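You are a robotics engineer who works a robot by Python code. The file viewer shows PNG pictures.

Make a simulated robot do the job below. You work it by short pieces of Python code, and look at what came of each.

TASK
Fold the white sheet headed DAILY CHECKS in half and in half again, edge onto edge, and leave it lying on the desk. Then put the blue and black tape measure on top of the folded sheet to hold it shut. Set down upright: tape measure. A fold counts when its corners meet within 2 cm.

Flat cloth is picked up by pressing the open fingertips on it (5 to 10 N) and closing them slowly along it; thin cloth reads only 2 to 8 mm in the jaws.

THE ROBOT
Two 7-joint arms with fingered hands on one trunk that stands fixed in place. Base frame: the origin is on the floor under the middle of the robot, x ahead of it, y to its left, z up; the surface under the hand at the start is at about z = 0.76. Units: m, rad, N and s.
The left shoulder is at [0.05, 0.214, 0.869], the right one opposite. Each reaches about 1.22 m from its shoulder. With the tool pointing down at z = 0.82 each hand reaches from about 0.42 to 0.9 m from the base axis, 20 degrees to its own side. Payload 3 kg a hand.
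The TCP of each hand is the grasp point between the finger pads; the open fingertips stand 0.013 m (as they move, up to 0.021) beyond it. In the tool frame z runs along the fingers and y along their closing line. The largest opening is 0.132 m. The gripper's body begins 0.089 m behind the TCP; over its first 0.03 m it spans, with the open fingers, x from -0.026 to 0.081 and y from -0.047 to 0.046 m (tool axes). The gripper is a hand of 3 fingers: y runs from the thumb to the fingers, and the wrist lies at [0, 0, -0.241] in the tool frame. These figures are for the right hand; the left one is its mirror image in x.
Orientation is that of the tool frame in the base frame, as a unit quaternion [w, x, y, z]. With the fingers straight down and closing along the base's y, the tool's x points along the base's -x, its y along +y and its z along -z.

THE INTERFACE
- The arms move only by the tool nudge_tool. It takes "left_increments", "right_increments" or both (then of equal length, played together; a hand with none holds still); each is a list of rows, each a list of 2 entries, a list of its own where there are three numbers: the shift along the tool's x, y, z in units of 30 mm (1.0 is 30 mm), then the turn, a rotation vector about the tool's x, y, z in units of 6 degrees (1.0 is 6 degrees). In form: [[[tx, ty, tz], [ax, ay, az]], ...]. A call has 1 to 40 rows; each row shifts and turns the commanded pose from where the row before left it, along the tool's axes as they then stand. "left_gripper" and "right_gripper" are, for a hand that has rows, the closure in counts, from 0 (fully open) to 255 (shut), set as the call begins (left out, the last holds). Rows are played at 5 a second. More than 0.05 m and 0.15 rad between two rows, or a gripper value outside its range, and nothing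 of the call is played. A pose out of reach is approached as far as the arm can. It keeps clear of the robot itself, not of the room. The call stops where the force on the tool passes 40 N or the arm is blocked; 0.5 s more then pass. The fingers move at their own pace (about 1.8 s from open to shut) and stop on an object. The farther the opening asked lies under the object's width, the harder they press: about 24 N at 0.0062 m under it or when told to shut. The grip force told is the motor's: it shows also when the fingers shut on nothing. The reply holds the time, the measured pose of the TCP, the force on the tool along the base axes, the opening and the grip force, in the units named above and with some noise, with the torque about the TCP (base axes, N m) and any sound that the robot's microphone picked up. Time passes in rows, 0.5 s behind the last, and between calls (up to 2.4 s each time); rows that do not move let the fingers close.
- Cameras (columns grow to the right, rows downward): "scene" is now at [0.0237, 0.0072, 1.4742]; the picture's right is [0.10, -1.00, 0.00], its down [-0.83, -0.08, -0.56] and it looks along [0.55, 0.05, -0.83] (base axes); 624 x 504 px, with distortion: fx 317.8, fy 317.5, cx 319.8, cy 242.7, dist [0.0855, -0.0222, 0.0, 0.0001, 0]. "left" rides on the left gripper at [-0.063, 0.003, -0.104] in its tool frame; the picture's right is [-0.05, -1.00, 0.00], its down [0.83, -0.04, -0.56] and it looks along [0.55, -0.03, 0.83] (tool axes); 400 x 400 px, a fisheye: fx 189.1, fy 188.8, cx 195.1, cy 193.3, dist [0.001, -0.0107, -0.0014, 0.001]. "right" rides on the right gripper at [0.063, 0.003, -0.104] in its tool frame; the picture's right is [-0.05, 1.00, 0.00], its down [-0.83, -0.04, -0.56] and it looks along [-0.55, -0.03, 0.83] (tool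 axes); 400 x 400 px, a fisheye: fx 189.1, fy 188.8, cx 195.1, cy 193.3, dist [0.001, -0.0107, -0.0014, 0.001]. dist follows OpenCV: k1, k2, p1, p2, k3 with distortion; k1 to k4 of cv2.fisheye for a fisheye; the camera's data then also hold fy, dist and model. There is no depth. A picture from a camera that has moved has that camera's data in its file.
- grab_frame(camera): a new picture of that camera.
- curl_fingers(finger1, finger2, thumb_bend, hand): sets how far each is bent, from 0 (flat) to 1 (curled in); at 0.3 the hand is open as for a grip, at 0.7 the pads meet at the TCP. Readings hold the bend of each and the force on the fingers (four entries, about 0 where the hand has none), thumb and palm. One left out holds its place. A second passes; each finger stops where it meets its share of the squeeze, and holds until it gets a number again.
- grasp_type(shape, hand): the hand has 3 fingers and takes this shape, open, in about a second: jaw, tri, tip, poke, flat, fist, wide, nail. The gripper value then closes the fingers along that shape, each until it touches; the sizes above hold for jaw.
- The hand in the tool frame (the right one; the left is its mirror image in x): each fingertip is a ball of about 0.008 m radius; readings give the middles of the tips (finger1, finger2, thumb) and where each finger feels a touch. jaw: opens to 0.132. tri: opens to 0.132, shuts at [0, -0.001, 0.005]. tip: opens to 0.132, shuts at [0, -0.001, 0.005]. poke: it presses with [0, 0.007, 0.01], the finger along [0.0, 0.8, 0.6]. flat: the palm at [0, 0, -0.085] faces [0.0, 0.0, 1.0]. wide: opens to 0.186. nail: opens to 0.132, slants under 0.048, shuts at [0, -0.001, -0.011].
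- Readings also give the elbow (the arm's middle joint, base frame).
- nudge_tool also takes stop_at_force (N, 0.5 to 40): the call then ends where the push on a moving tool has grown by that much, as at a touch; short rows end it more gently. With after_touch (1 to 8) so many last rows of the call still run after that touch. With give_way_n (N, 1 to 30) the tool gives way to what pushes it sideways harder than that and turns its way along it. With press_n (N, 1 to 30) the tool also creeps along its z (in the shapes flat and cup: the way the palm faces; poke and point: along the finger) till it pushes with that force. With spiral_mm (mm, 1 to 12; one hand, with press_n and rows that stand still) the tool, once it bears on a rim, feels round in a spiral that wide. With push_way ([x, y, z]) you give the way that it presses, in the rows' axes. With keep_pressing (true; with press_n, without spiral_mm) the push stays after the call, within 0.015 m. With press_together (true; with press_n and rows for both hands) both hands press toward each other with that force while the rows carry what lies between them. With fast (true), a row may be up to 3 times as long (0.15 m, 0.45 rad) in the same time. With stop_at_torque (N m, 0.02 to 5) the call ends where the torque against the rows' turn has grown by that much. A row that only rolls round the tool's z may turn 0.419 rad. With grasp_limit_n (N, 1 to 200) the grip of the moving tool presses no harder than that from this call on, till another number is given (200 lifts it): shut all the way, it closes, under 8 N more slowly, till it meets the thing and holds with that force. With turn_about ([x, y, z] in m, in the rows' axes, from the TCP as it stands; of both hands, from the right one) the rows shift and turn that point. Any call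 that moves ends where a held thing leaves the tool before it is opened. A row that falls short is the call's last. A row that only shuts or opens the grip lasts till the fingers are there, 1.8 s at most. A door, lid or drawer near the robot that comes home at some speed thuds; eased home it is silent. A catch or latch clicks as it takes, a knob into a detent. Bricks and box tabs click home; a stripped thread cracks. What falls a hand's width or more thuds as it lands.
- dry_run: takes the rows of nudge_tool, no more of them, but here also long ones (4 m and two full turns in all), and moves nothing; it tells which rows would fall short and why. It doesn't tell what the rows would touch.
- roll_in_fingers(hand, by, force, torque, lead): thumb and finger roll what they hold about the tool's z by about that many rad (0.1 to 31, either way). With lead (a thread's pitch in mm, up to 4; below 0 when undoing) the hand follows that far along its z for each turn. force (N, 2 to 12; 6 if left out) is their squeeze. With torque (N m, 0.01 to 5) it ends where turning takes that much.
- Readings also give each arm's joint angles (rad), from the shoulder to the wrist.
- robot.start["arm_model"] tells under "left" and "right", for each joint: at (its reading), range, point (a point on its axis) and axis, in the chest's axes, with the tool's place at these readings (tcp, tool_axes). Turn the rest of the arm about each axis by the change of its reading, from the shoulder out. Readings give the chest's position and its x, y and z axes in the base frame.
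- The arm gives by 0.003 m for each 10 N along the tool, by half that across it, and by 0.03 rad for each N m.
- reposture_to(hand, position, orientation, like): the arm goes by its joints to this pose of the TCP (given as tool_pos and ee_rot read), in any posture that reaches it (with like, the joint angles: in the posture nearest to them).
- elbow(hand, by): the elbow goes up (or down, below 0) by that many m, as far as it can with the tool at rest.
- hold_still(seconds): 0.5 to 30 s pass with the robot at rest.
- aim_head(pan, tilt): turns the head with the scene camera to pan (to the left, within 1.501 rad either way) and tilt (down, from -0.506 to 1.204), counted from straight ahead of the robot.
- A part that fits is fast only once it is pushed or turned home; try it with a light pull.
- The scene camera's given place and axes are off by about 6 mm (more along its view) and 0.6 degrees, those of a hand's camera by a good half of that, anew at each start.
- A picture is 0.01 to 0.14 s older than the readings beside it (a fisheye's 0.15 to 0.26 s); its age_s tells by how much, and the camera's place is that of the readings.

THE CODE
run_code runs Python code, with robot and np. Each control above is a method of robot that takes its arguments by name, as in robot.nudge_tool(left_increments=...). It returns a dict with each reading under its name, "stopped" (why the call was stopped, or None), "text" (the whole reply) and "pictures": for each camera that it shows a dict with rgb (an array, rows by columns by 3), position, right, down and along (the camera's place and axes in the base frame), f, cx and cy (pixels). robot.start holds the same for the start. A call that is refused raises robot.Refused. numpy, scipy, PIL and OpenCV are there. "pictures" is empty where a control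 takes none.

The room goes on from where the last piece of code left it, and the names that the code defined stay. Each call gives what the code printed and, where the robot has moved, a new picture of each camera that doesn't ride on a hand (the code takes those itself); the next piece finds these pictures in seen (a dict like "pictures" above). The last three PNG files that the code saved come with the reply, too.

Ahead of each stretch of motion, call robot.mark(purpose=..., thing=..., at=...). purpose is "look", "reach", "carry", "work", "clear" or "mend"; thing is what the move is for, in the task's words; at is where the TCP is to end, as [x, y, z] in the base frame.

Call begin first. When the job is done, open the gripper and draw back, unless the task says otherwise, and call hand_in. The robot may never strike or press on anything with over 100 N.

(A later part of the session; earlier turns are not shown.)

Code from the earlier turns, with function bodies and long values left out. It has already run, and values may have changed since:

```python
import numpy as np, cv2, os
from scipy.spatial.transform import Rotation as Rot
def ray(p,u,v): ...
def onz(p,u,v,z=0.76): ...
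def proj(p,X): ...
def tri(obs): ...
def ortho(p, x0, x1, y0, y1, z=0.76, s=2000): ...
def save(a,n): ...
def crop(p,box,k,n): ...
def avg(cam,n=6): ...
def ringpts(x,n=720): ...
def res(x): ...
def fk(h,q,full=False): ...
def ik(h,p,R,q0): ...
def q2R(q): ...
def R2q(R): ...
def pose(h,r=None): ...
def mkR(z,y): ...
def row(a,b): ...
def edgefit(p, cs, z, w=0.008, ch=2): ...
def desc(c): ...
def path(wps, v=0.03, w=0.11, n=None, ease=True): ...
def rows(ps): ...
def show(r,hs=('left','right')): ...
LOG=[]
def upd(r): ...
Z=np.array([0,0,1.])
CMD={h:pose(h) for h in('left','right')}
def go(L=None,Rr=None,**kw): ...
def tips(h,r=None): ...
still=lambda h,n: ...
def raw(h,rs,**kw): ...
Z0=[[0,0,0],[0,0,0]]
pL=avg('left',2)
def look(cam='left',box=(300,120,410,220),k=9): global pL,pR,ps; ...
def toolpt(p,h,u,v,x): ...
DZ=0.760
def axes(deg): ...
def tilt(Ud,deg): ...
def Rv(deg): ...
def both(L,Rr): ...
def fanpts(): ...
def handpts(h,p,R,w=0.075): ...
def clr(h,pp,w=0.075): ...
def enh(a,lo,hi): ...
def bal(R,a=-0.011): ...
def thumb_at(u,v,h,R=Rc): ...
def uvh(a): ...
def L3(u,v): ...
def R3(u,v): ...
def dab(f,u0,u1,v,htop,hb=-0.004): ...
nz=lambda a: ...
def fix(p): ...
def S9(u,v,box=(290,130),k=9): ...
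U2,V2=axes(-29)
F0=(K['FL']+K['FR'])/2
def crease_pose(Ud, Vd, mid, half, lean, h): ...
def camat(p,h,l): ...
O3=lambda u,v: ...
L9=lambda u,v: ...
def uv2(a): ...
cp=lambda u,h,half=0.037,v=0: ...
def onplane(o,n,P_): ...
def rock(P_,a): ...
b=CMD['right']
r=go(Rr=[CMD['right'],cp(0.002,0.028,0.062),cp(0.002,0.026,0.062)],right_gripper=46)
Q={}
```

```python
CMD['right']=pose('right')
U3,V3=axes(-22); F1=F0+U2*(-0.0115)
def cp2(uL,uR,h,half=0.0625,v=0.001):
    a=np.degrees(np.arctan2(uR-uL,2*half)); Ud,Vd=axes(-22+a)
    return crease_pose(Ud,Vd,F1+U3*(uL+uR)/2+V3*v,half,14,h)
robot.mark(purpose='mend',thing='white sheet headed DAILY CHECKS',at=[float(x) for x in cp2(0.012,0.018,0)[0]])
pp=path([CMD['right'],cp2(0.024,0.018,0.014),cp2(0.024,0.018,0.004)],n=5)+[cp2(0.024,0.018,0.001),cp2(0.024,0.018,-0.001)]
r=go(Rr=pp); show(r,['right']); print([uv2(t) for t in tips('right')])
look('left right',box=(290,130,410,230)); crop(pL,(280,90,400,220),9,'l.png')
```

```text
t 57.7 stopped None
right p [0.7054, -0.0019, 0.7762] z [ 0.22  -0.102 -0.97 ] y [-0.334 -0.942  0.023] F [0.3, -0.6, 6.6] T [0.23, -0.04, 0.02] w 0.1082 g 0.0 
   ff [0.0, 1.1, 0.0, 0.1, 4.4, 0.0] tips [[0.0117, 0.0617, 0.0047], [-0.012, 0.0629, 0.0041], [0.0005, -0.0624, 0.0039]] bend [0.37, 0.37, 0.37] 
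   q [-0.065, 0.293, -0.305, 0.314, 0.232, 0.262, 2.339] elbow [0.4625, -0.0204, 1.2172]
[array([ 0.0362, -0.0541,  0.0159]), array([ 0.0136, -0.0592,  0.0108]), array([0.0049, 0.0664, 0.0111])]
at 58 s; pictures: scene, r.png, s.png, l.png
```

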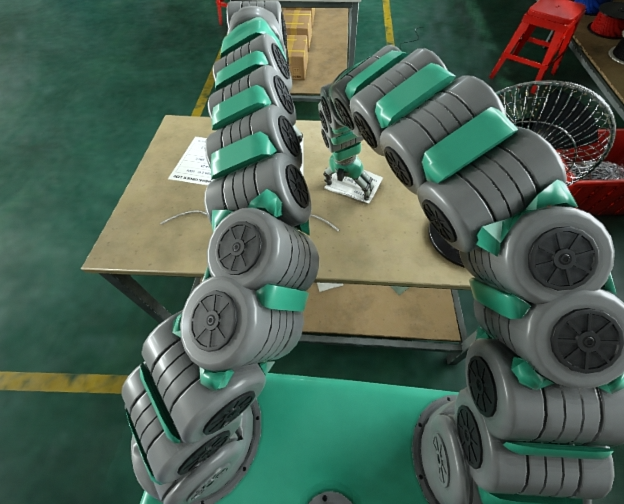

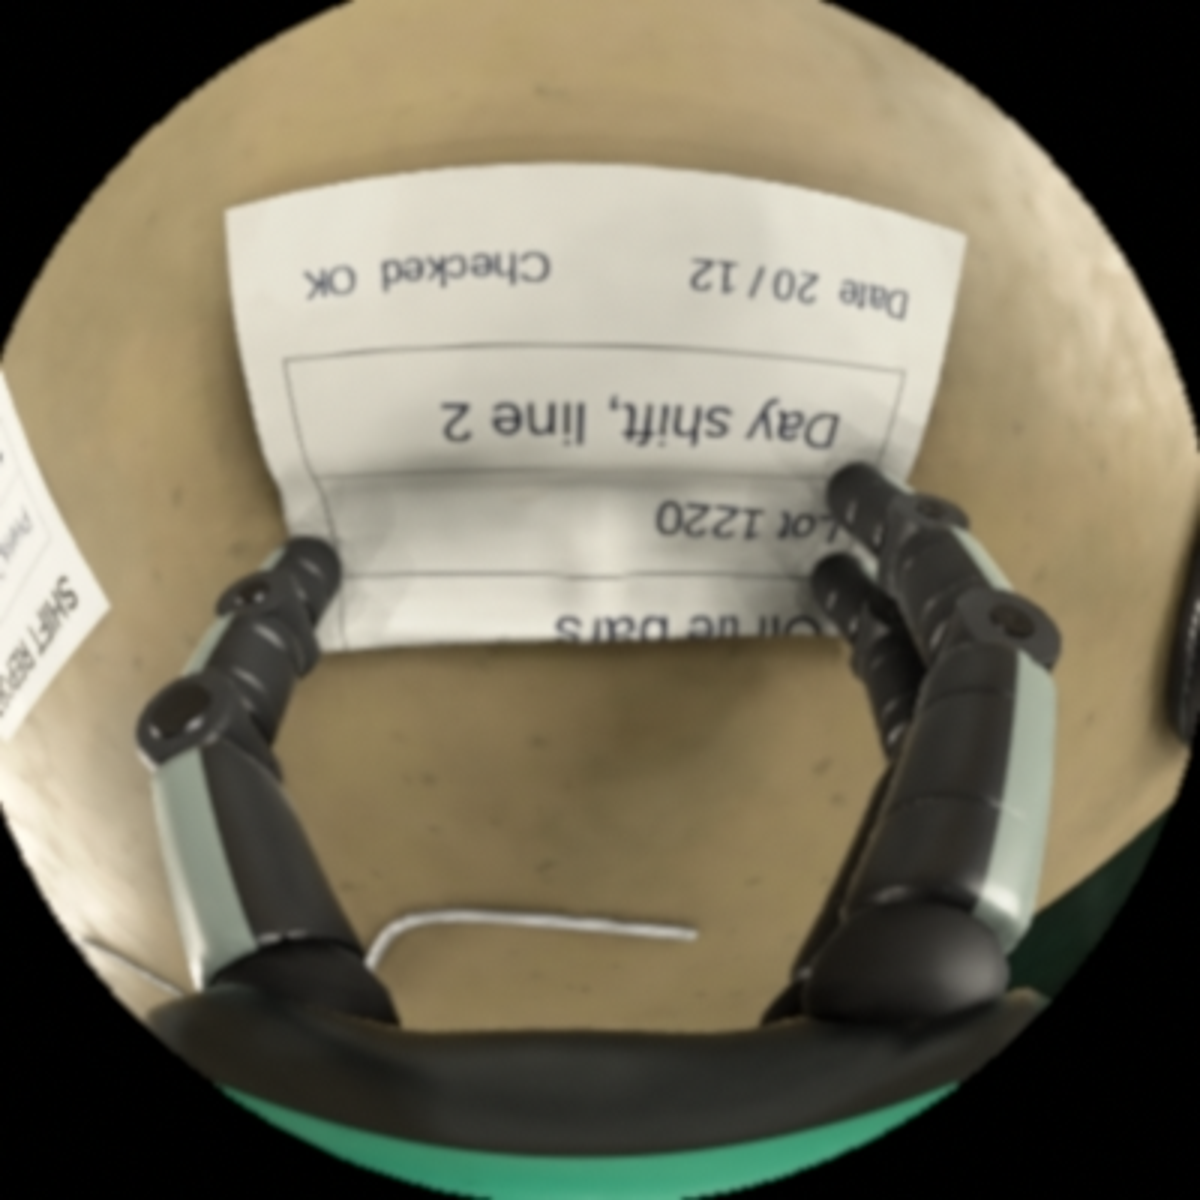

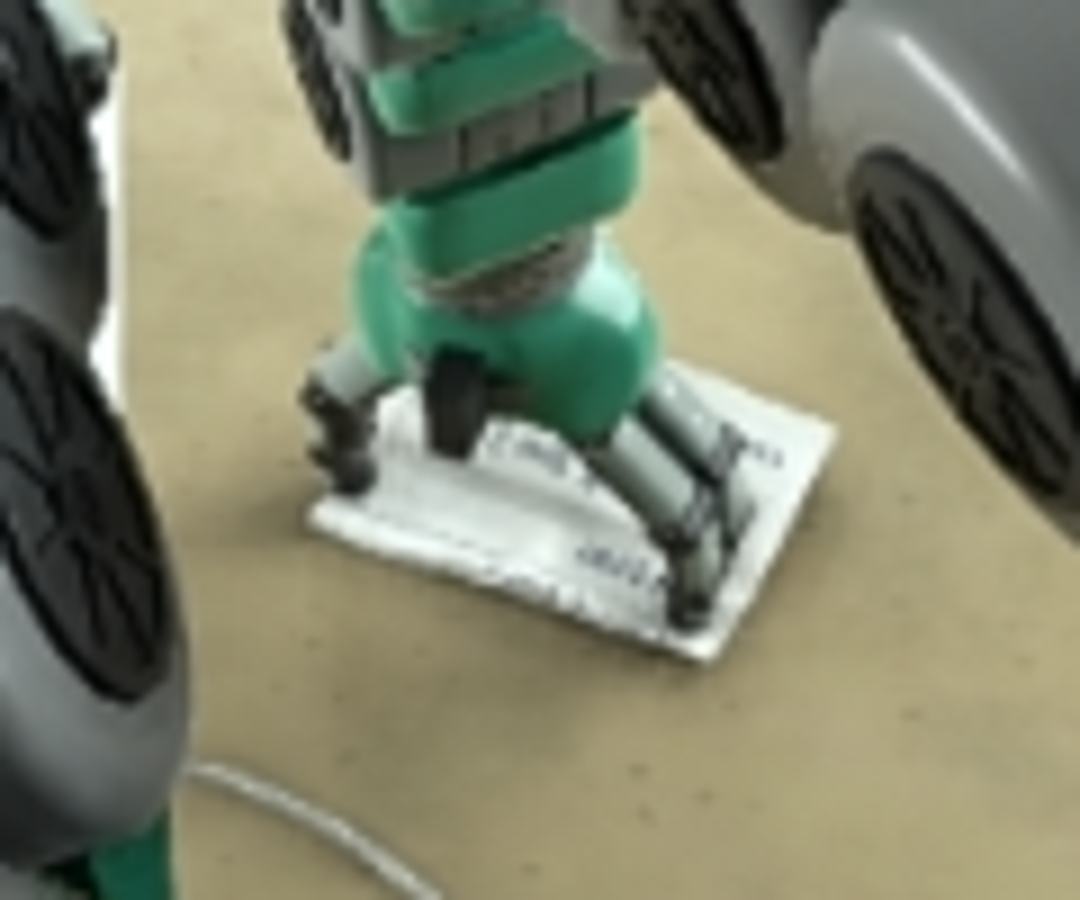

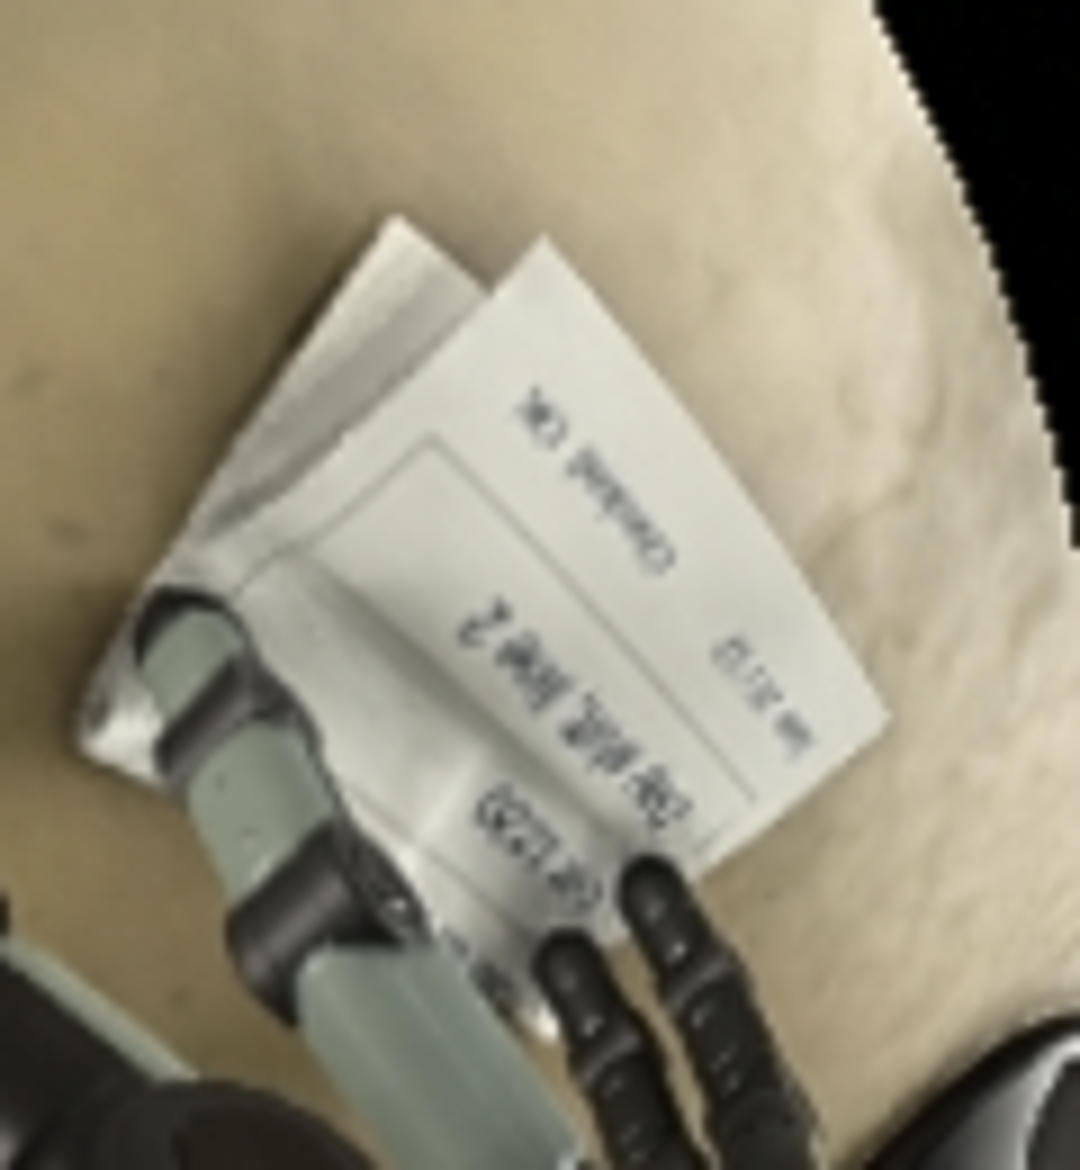

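```python
pL0=pL
pp=[CMD['right']]+[rock(cp2(u,0.018,-0.001),0.008) for u in(0.023,0.021,0.018,0.015,0.0125,0.011)]
r=go(Rr=pp); show(r,['right']); print([uv2(t) for t in tips('right')])
look('left right',box=(290,130,410,230)); crop(pL,(280,90,400,220),9,'l.png')
```

```text
t 59.3 stopped None
right p [0.6991, 0.0012, 0.7744] z [ 0.232 -0.08  -0.969] y [-0.239 -0.971  0.023] F [3.2, 0.0, 9.6] T [-0.03, 0.02, -0.01] w 0.1089 g 0.1 
   ff [0.1, 4.7, 0.0, 0.1, 4.4, 0.0] tips [[0.0117, 0.0617, 0.0047], [-0.012, 0.0629, 0.0041], [0.0002, -0.064, 0.0046]] bend [0.37, 0.37, 0.37] 
   q [-0.103, 0.286, -0.281, 0.335, 0.246, 0.241, 2.21] elbow [0.4533, -0.0182, 1.2242]
[array([ 0.0349, -0.0519,  0.0141]), array([ 0.013 , -0.0592,  0.0089]), array([-0.0087,  0.0664,  0.0085])]
at 59 s; pictures: scene, r.png, s.png, l.png
```

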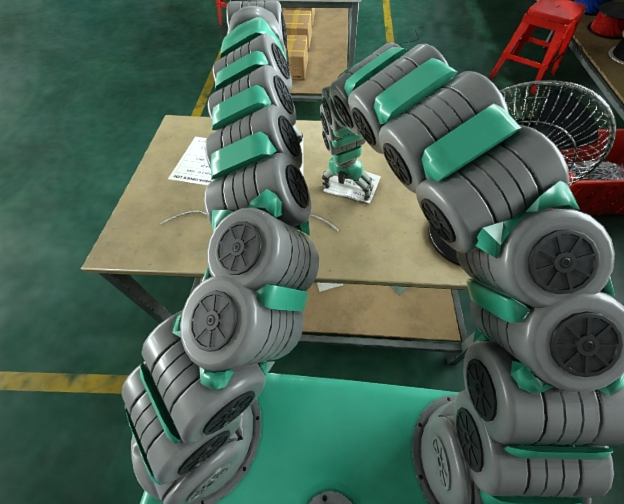

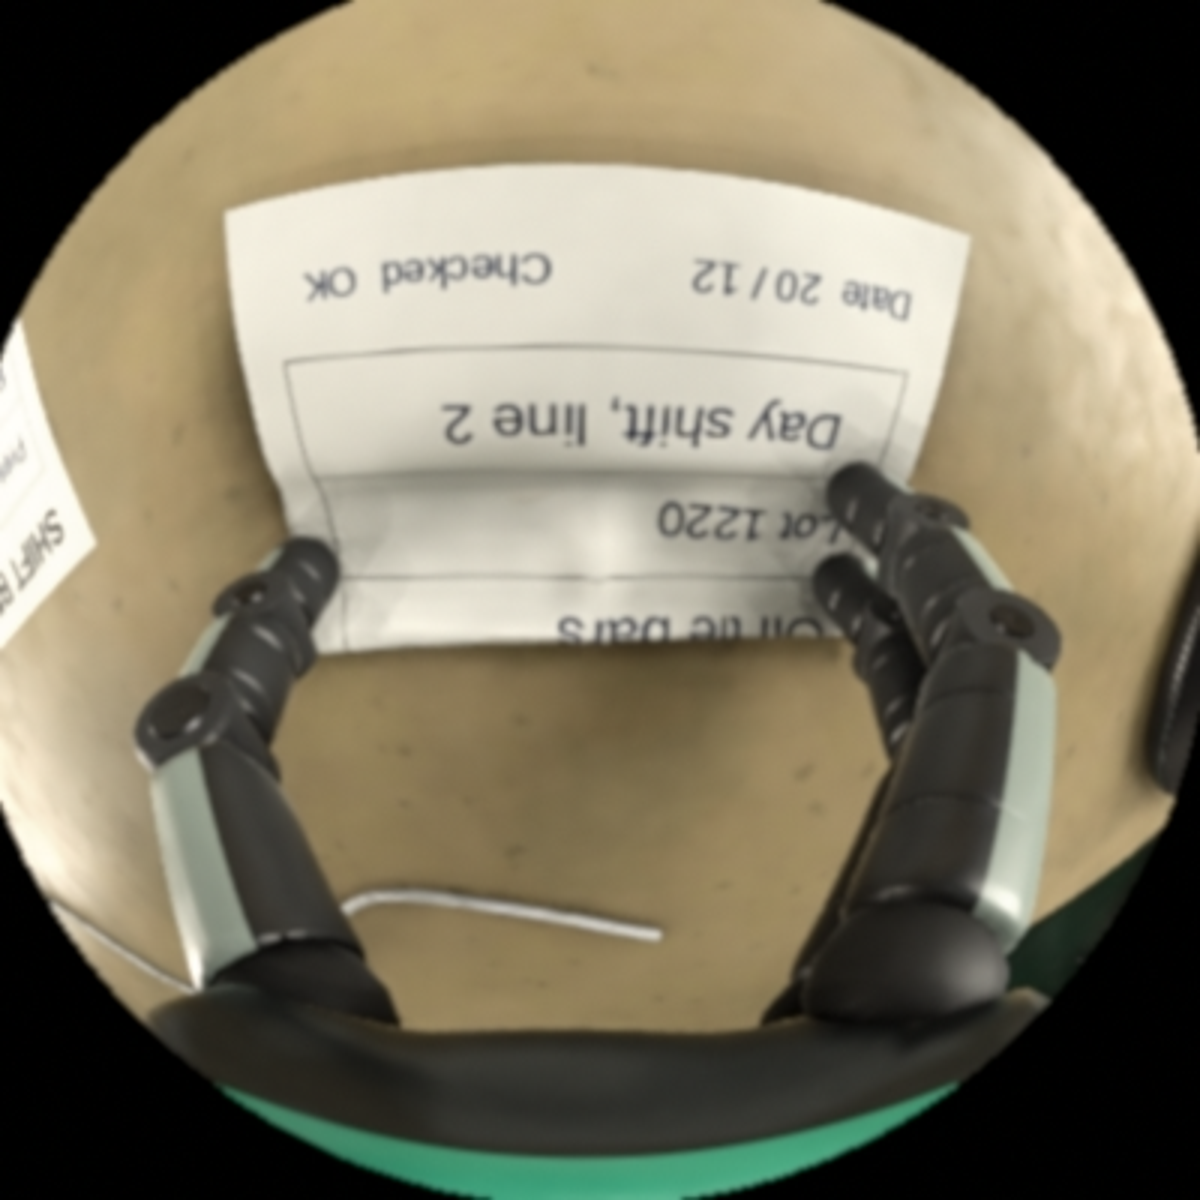

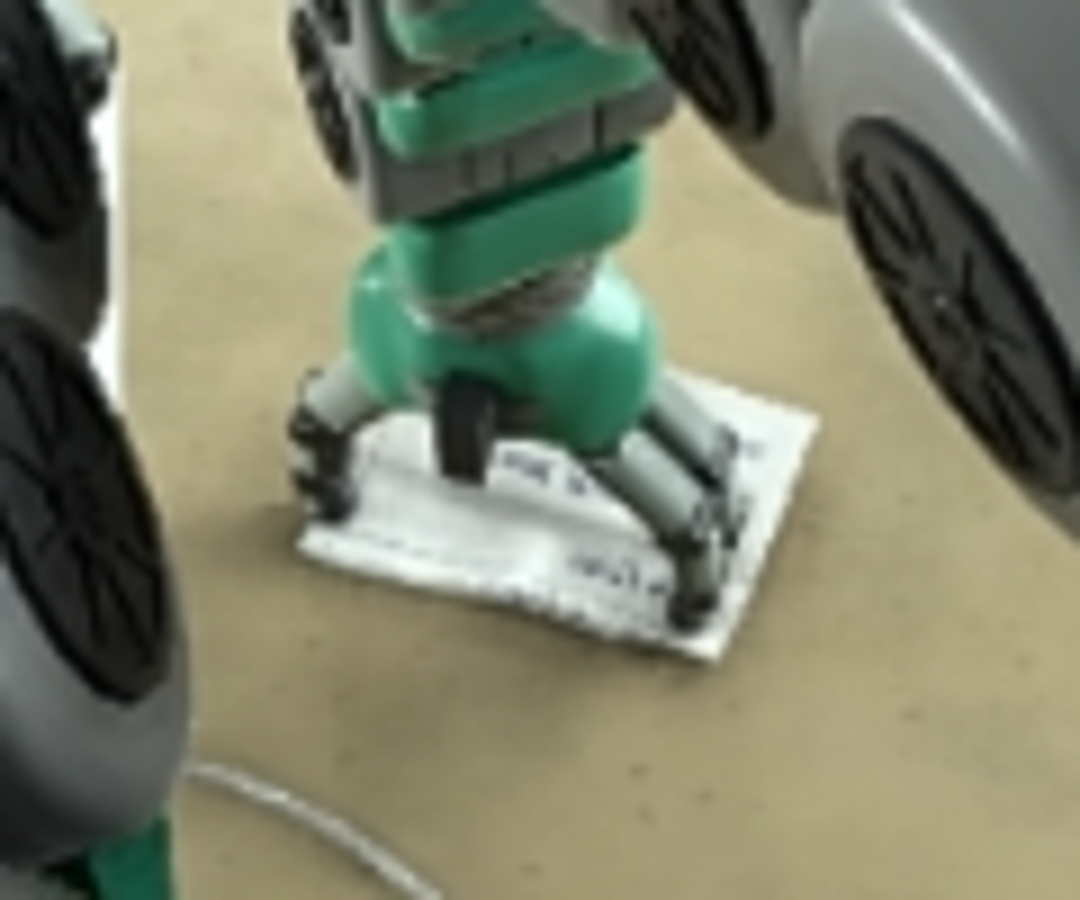

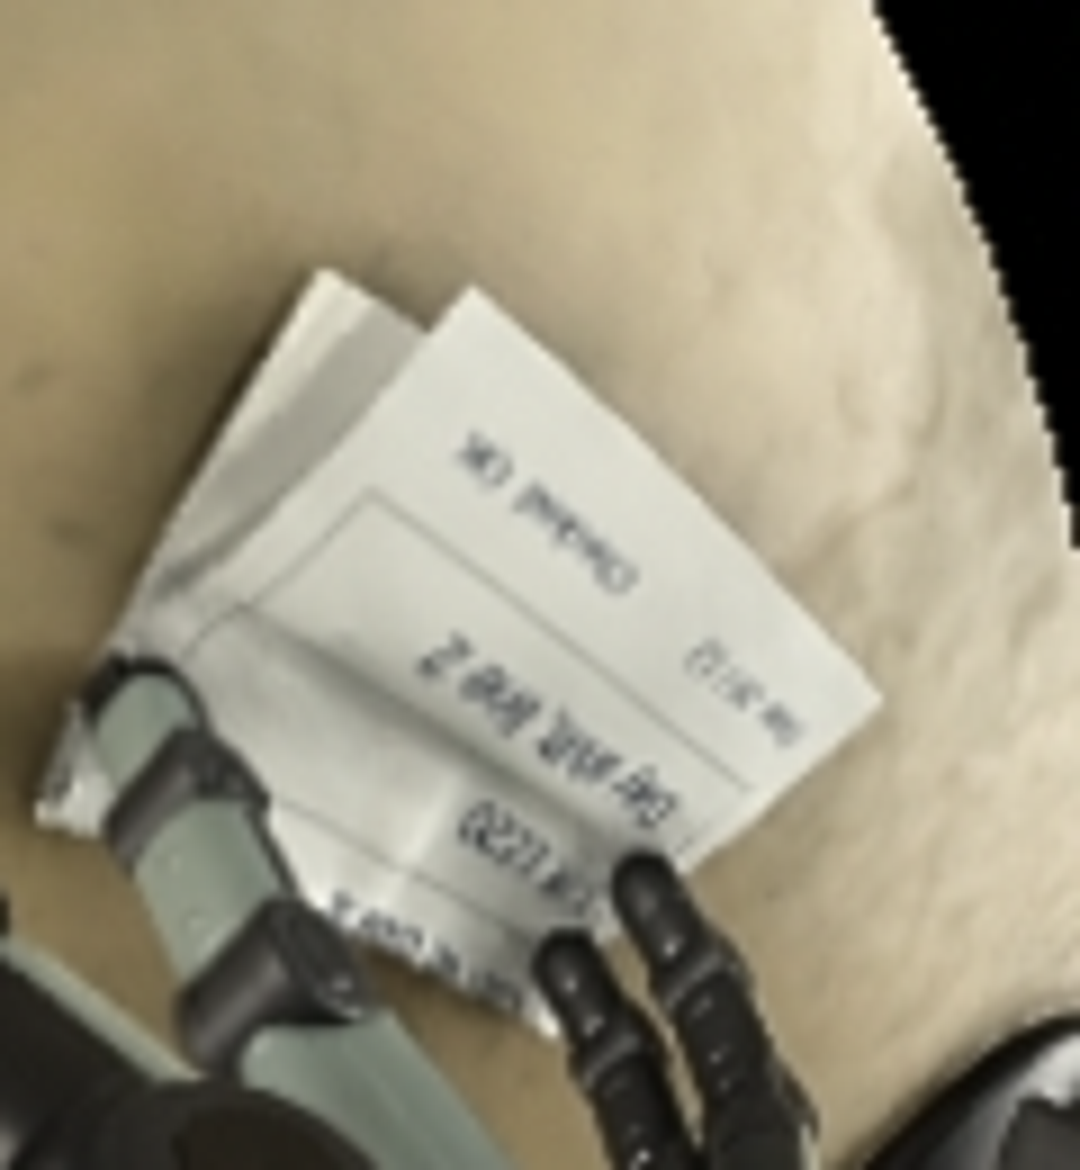

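```python
Q={}
for nm,obs in dict(TL=[R3(224,212),L9(472,286)],TR=[R3(971,236),S9(822,417),L9(884,699)],k=[R3(323,481),L9(240,603)],cl=[R3(285,362),L9(369,487)],cr=[R3(907,373),L9(752,790)],FL=[L9(40,818),S9(297,547)],FR=[L9(555,1037),S9(717,660)]).items():
    X,e=tri(obs);Q[nm]=X;print(nm,X.round(4),e)
d=Q['TL']-Q['TR']; a4=np.degrees(np.arctan2(d[1],d[0]))-90; print('top heading',a4)
U4,V4=axes(a4); F4=(Q['FL']+Q['FR'])/2; F4[2]=DZ
def uv4(a): return np.round([(a-F4)@U4,(a-F4)@V4,a[2]-DZ],4)
for k in Q: print(k,uv4(Q[k]))
print([uv4(t) for t in tips('right')])
for z in(0.761,0.766): print(z,[uv4(onz(*L9(*q),z)) for q in[(323,267),(425,332),(230,440),(130,610)]])
```

```text
TL [0.7943 0.0471 0.791 ] [0.0004 0.0004]
TR [ 0.7492 -0.0975  0.785 ] [0.0026 0.0009 0.0029]
k [0.735  0.0542 0.7663] [0.0019 0.0019]
cl [0.7609 0.0473 0.7798] [0.0007 0.0007]
cr [ 0.7198 -0.0843  0.7681] [0.0001 0.0001]
FL [0.6964 0.0749 0.7622] [0. 0.]
FR [ 0.6581 -0.0661  0.7626] [0.0011 0.0011]
top heading -17.31727838382446
TL [0.0991 0.0756 0.031 ]
TR [ 0.0991 -0.0759  0.025 ]
k [0.0403 0.0647 0.0063]
cl [0.0671 0.0659 0.0198]
cr [ 0.067  -0.072   0.0081]
FL [-0.0027  0.073   0.0022]
FR [ 0.0027 -0.073   0.0026]
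[array([ 0.0381, -0.0574,  0.0141]), array([ 0.0151, -0.0601,  0.0089]), array([0.0193, 0.0673, 0.0085])]
0.761 [array([0.0918, 0.077 , 0.001 ]), array([0.0932, 0.0546, 0.001 ]), array([0.0622, 0.0774, 0.001 ]), array([0.0325, 0.078 , 0.001 ])]
0.766 [array([0.0912, 0.0806, 0.006 ]), array([0.0926, 0.0588, 0.006 ]), array([0.0623, 0.0809, 0.006 ]), array([0.0333, 0.0816, 0.006 ])]
at 59 s; pictures: none, as the robot has not moved
```

```python
def hand_spheres(h,P_,half):
    p,R=P_; s=1 if h=='right' else -1; o=[]
    t=(half-0.0067)/(0.075-0.0067)
    ch=np.array([(half,0.004),(0.017+t*0.059,-0.016),(0.039+t*0.027,-0.039-t*0.008),(0.034,-0.085)])
    for x,sg in((0.012,1),(-0.012,1),(0,-1)):
        for i in range(3):
            for k in(0,.33,.66): a=ch[i]*(1-k)+ch[i+1]*k; o.append(((x,sg*a[0],a[1]),0.011 if (i or k) else 0.008))
    o+=[((0,y,z),0.029) for y in(-0.02,0,0.02) for z in(-0.11,-0.13)]+[((s*0.066,0.003,-0.112),0.021),((s*0.04,0,-0.125),0.014),((-s*0.036,0,-0.12),0.016),((0,0,-0.165),0.036),((0,0,-0.21),0.055),((0,0,-0.26),0.06)]
    return np.array([p+R@np.array(a) for a,_ in o]),np.array([r for _,r in o])
def gap(PL,hl,PR,hr):
    a,ra=hand_spheres('left',PL,hl); b,rb=hand_spheres('right',PR,hr)
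    D=np.linalg.norm(a[:,None]-b[None],axis=2)-ra[:,None]-rb[None]; return round(float(D.min()),3)
a=np.radians(40); RL=Rot.from_rotvec(-V4*np.radians(10)).as_matrix()@mkR(-Z*np.cos(a)-V4*np.sin(a),V4*np.cos(a)-Z*np.sin(a))
f2=np.array([0.012,0.029,0.005])
def lf2(u,v,h): return (F4+U4*u+V4*v+Z*(h+0.008)-RL@f2,RL)
print(RL[:,2],[uv4(lf2(0.080,0.064,0)[0]+RL@np.array(t)) for t in[(0.012,0.029,0.005),(-0.012,0.029,0.005),(0,-0.030,0.004)]])
print(gap(lf2(0.080,0.064,0),0.03,pose('right'),0.063))
Lp=path([CMD['left'],lf2(0.075,0.135,0.03),lf2(0.080,0.098,0.008)],v=0.03,w=0.12)
print(len(Lp),robot.dry_run(left_increments=rows(Lp+[lf2(0.080,0.064,0.007),lf2(0.080,0.064,0)]))['text'])
print([round(float((lambda s:(s[0][:,2]-s[1]).min())(hand_spheres('left',q,0.035))-DZ),3) for q in Lp])
```

```text
[-0.06434148 -0.65324651 -0.75440651] [array([0.08 , 0.064, 0.008]), array([0.1036, 0.064 , 0.0122]), array([0.0851, 0.0194, 0.0482])]
0.025
12 every row is in reach
left fingertips at the last pose, as now bent (base frame): [[0.8, 0.041, 0.769], [0.777, 0.048, 0.765], [0.764, -0.006, 0.813]]
[0.096, 0.096, 0.093, 0.086, 0.077, 0.066, 0.055, 0.043, 0.03, 0.018, 0.008, 0.005]
at 59 s; pictures: scene
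```

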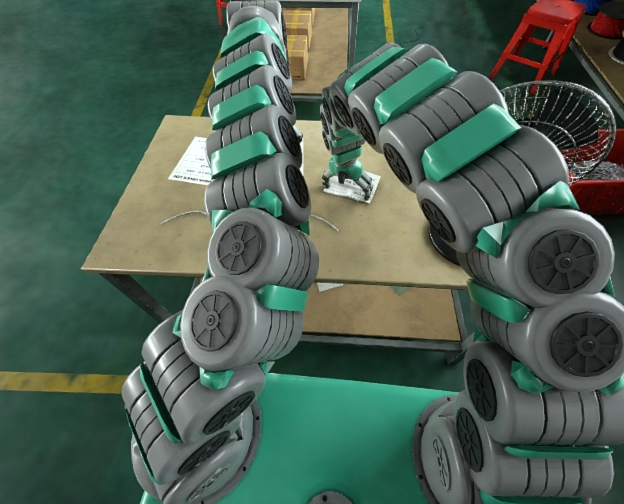

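```python
robot.mark(purpose='mend',thing='white sheet headed DAILY CHECKS',at=[float(x) for x in lf2(0.080,0.064,0)[0]])
Lp=path([CMD['left'],lf2(0.075,0.135,0.03),lf2(0.080,0.096,0.007)],v=0.03,w=0.12)
r=go(L=Lp,left_gripper=170); show(r); print([uv4(t) for t in tips('left')]); look('left right',box=(290,130,410,230))
```

```text
t 61.9 stopped None
left p [0.7871, 0.052, 0.7989] z [-0.061 -0.654 -0.754] y [ 0.333  0.699 -0.633] F [-0.2, 0.5, 0.7] T [0.01, 0.02, 0.02] w 0.0444 g 0.0 
   ff [0.1, 0.0, 0.0, 0.1, 0.0, 0.0] tips [[-0.0119, 0.0307, 0.0051], [0.0126, 0.0303, 0.0048], [-0.0006, -0.0311, 0.0033]] bend [0.56, 0.56, 0.56] 
   q [-0.372, 0.454, 0.316, 0.093, 0.546, 0.541, 0.934] elbow [0.5723, 0.2274, 1.1096]
right p [0.6987, 0.0011, 0.7743] z [ 0.233 -0.077 -0.969] y [-0.233 -0.972  0.021] F [-0.3, -0.9, 10.2] T [0.15, -0.01, 0.02] w 0.1073 g 0.2 
   ff [0.0, 3.8, 0.0, 0.1, 6.1, 0.0] tips [[0.0117, 0.0617, 0.0047], [-0.012, 0.0629, 0.0041], [-0.0002, -0.0629, 0.0041]] bend [0.37, 0.37, 0.37] 
   q [-0.105, 0.286, -0.279, 0.335, 0.246, 0.239, 2.203] elbow [0.4533, -0.0182, 1.2242]
[array([0.1065, 0.0984, 0.0177]), array([0.0823, 0.0982, 0.0139]), array([0.0883, 0.0522, 0.0562])]
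at 62 s; pictures: scene, l.png, r.png, s.png
```

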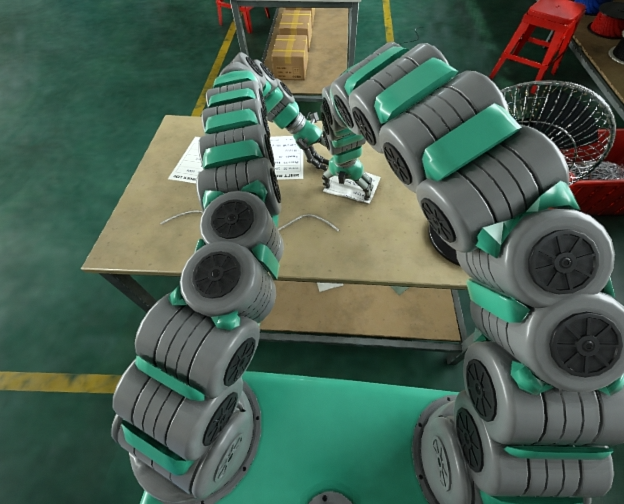

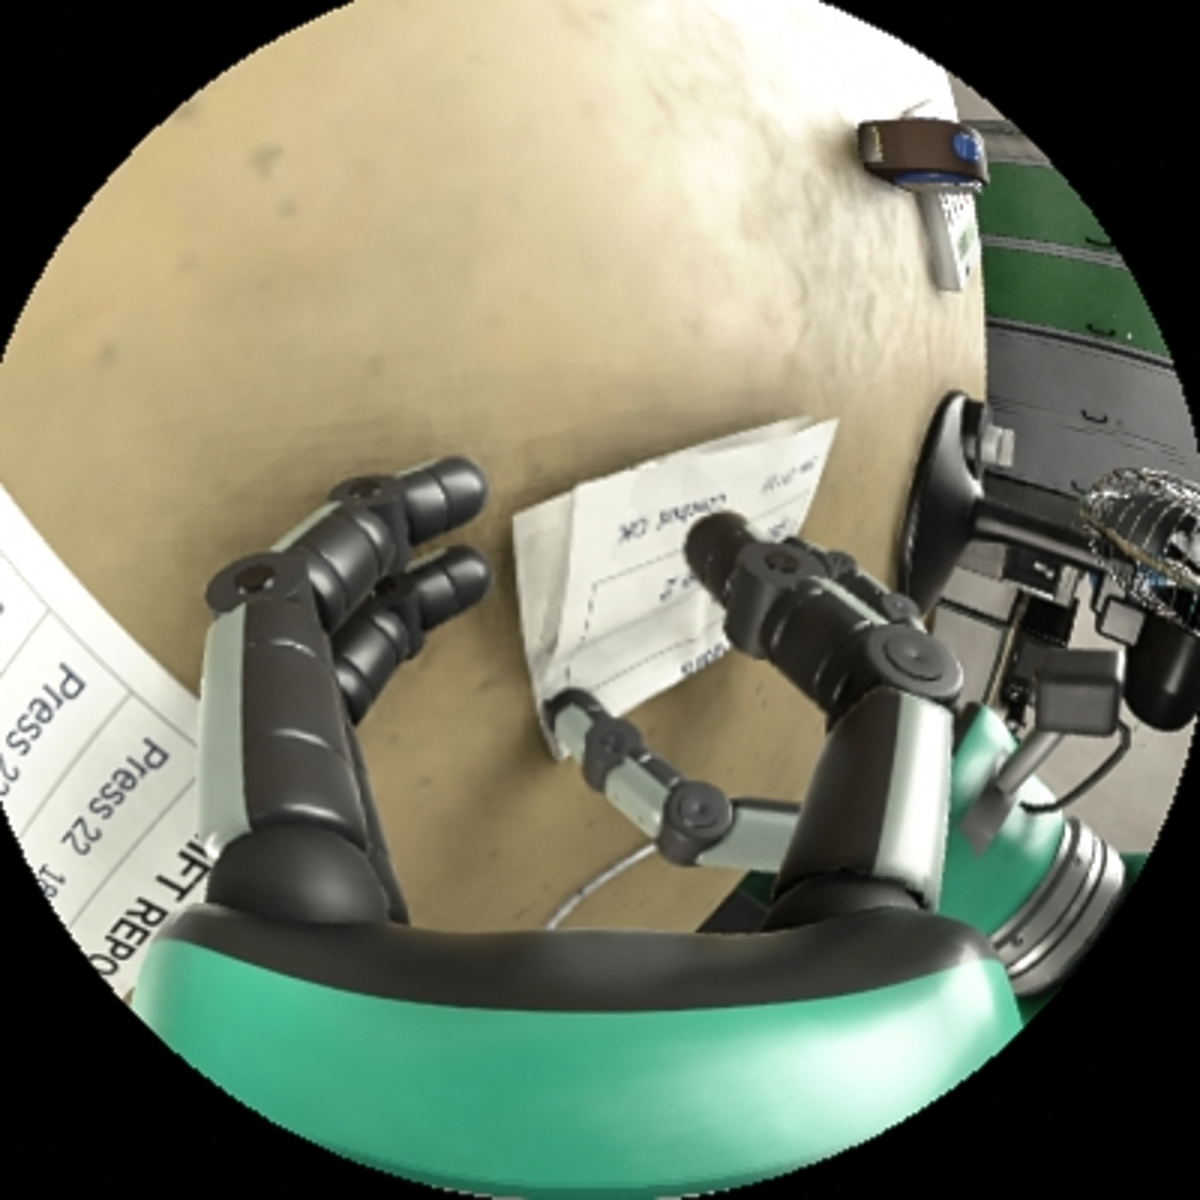

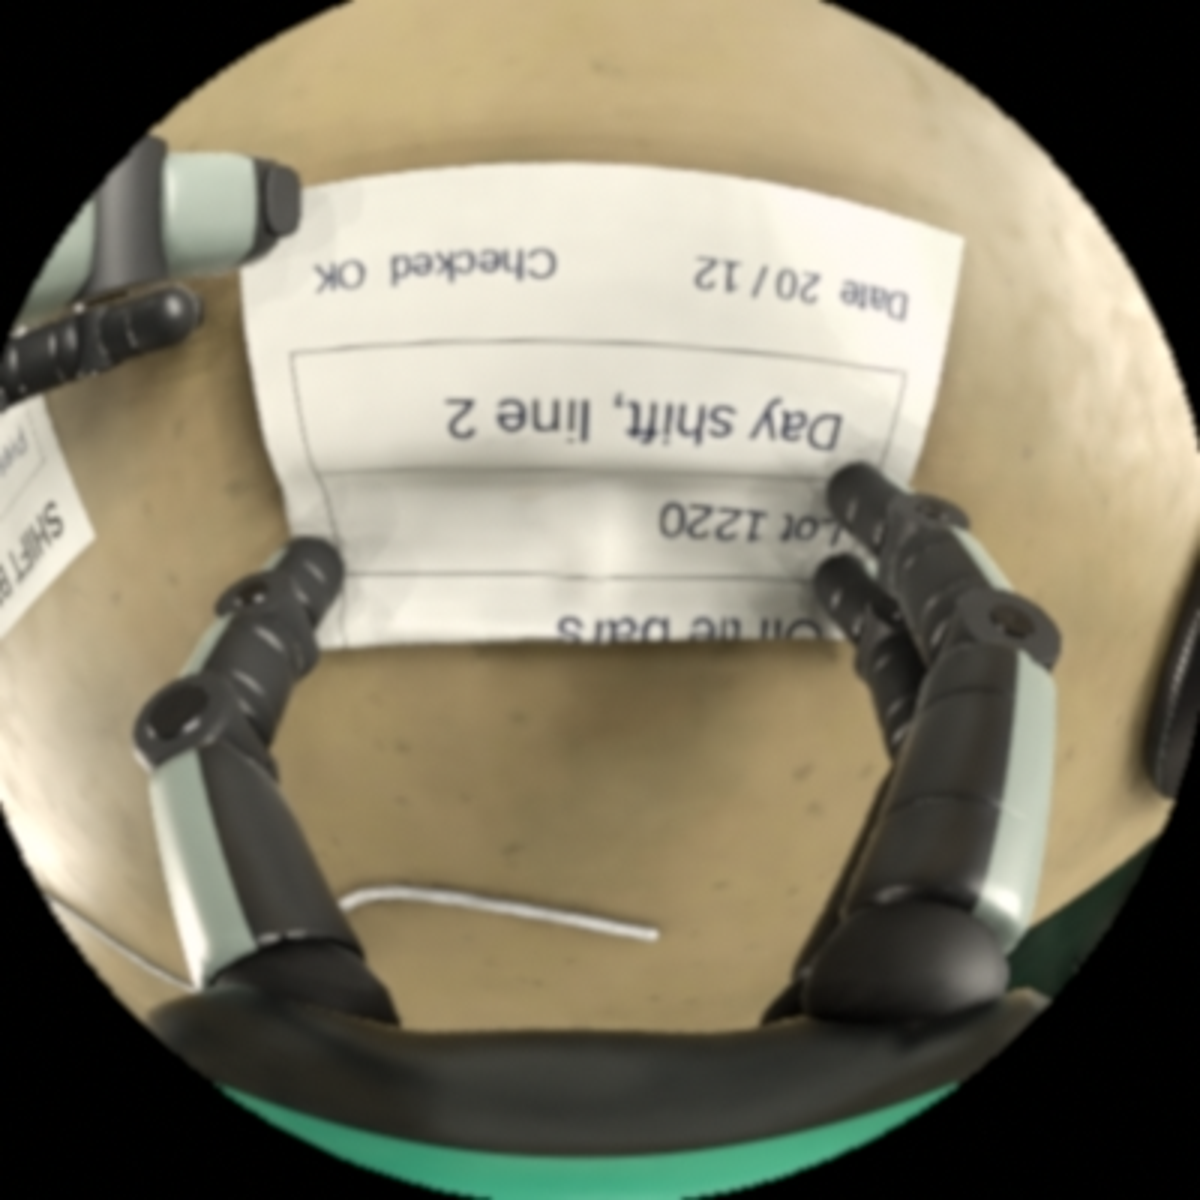

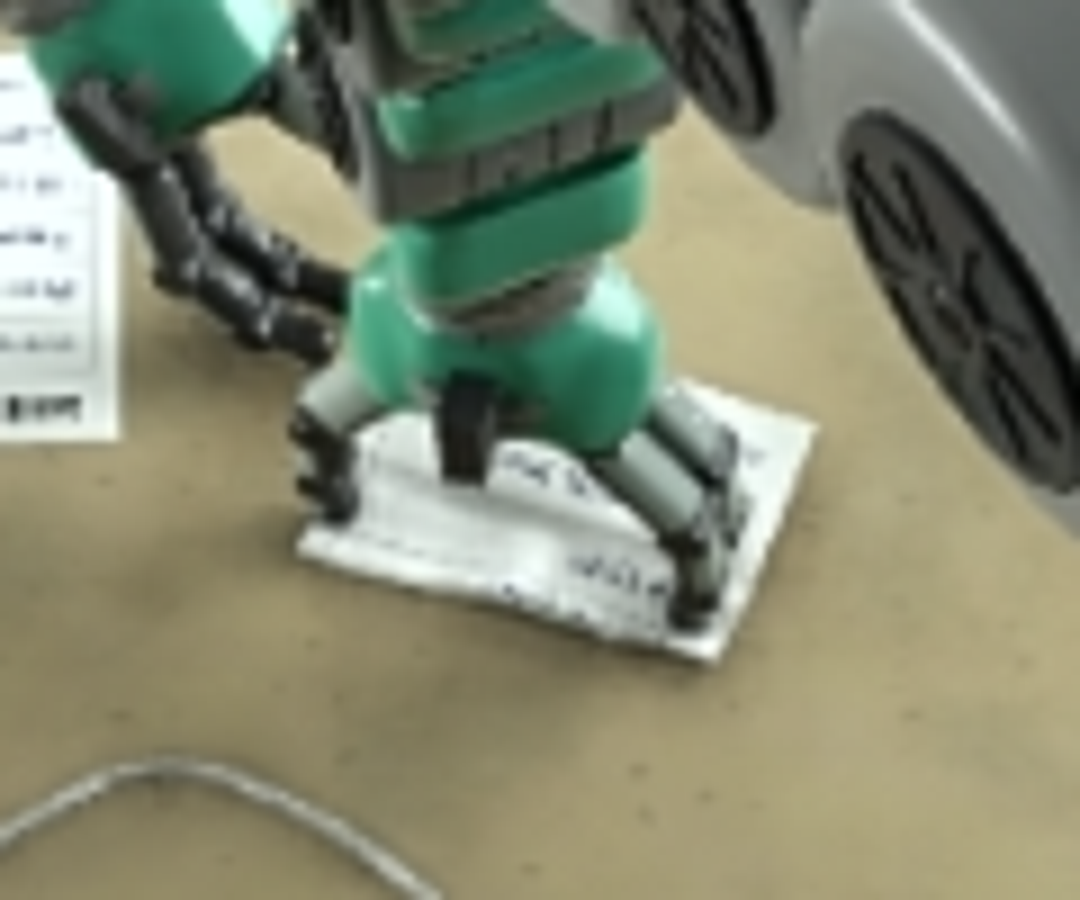

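```python
pLo=camat(pL,'left',[l for l in LOG if abs(l.get('t',0)-59.3)<0.05][0]); pTape=pL
Lo9=lambda u,v:(pLo,280+u/9-.5,90+v/9-.5)
for nm,obs in dict(BL=[L3(512,517),Lo9(323,267)],TL=[L3(577,483),Lo9(472,286)],TR=[L3(840,419),R3(964,239),S9(820,427)],cl=[L3(594,583),R3(291,353)]).items():
    X,e=tri(obs);print(nm,uv4(X),e)
for z in(0.761,0.766,0.771): print(z,[uv4(onz(*L3(*q),z)) for q in[(512,517),(808,418),(700,442)]])
```

```text
BL [0.0892 0.075  0.0012] [0.0008 0.0008]
TL [0.0986 0.0631 0.017 ] [0.0003 0.0003]
TR [ 0.0991 -0.0765  0.0219] [0.0015 0.0022 0.001 ]
cl [0.0692 0.063  0.02  ] [0.0021 0.0021]
0.761 [array([0.0888, 0.074 , 0.001 ]), array([ 0.0957, -0.0827,  0.001 ]), array([ 0.0958, -0.0044,  0.001 ])]
0.766 [array([0.0907, 0.0769, 0.006 ]), array([ 0.0974, -0.0735,  0.006 ]), array([0.0975, 0.0017, 0.006 ])]
0.771 [array([0.0927, 0.0799, 0.011 ]), array([ 0.0991, -0.0642,  0.011 ]), array([0.0992, 0.0078, 0.011 ])]
at 62 s; pictures: none, as the robot has not moved
```

```python
pp=[CMD['left'],lf2(0.078,0.090,0.005),lf2(0.077,0.080,0.0045),lf2(0.076,0.070,0.0045),lf2(0.076,0.063,0.004),lf2(0.076,0.061,0.002),lf2(0.076,0.061,0.000)]
r=go(L=pp); show(r,['left']); print([uv4(t) for t in tips('left')])
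r=raw('left',[Z0]*5,press_n=8,keep_pressing=True,push_way=[float(x) for x in pose('left')[1].T@(-Z)]); show(r); print([uv4(t) for t in tips('left')])
look('left right',box=(290,130,410,230))
```

```text
t 63.7 stopped None
left p [0.7729, 0.021, 0.7931] z [-0.059 -0.65  -0.757] y [ 0.331  0.703 -0.63 ] F [0.0, 1.4, 0.7] T [0.05, -0.01, 0.0] w 0.044 g 0.1 
   ff [0.0, 0.1, 0.0, 0.0, 0.0, 0.1] tips [[-0.0119, 0.0307, 0.0051], [0.012, 0.0291, 0.0055], [-0.0006, -0.0311, 0.0033]] bend [0.56, 0.58, 0.56] 
   q [-0.393, 0.429, 0.307, 0.133, 0.52, 0.501, 0.923] elbow [0.564, 0.2079, 1.1197]
[array([0.1021, 0.0647, 0.012 ]), array([0.0784, 0.0631, 0.0085]), array([0.0841, 0.0183, 0.0503])]
t 65.3 stopped None
left p [0.7734, 0.0209, 0.7909] z [-0.058 -0.647 -0.76 ] y [ 0.334  0.705 -0.626] F [0.4, 1.6, 6.9] T [0.17, 0.07, 0.01] w 0.0433 g 0.1 
   ff [0.0, 3.2, 0.0, 0.0, 0.1, 0.0] tips [[-0.0119, 0.0307, 0.0051], [0.0121, 0.0275, 0.0042], [-0.0006, -0.0311, 0.0033]] bend [0.56, 0.59, 0.56] 
   q [-0.393, 0.431, 0.307, 0.133, 0.52, 0.499, 0.922] elbow [0.5659, 0.2109, 1.1221]
right p [0.6982, -0.0001, 0.7746] z [ 0.232 -0.079 -0.969] y [-0.233 -0.972  0.023] F [0.7, -0.3, 10.3] T [0.1, 0.05, 0.02] w 0.1083 g 0.1 
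   ff [0.0, 4.2, 0.0, 0.0, 5.3, 0.0] tips [[0.0117, 0.0617, 0.0047], [-0.012, 0.0629, 0.0041], [0.0008, -0.0633, 0.0039]] bend [0.37, 0.37, 0.37] 
   q [-0.105, 0.286, -0.279, 0.335, 0.246, 0.239, 2.204] elbow [0.4533, -0.0182, 1.2242]
[array([0.1027, 0.0649, 0.0099]), array([0.0786, 0.0629, 0.0084]), array([0.0846, 0.0182, 0.048 ])]
at 65 s; pictures: scene, l.png, r.png, s.png
```

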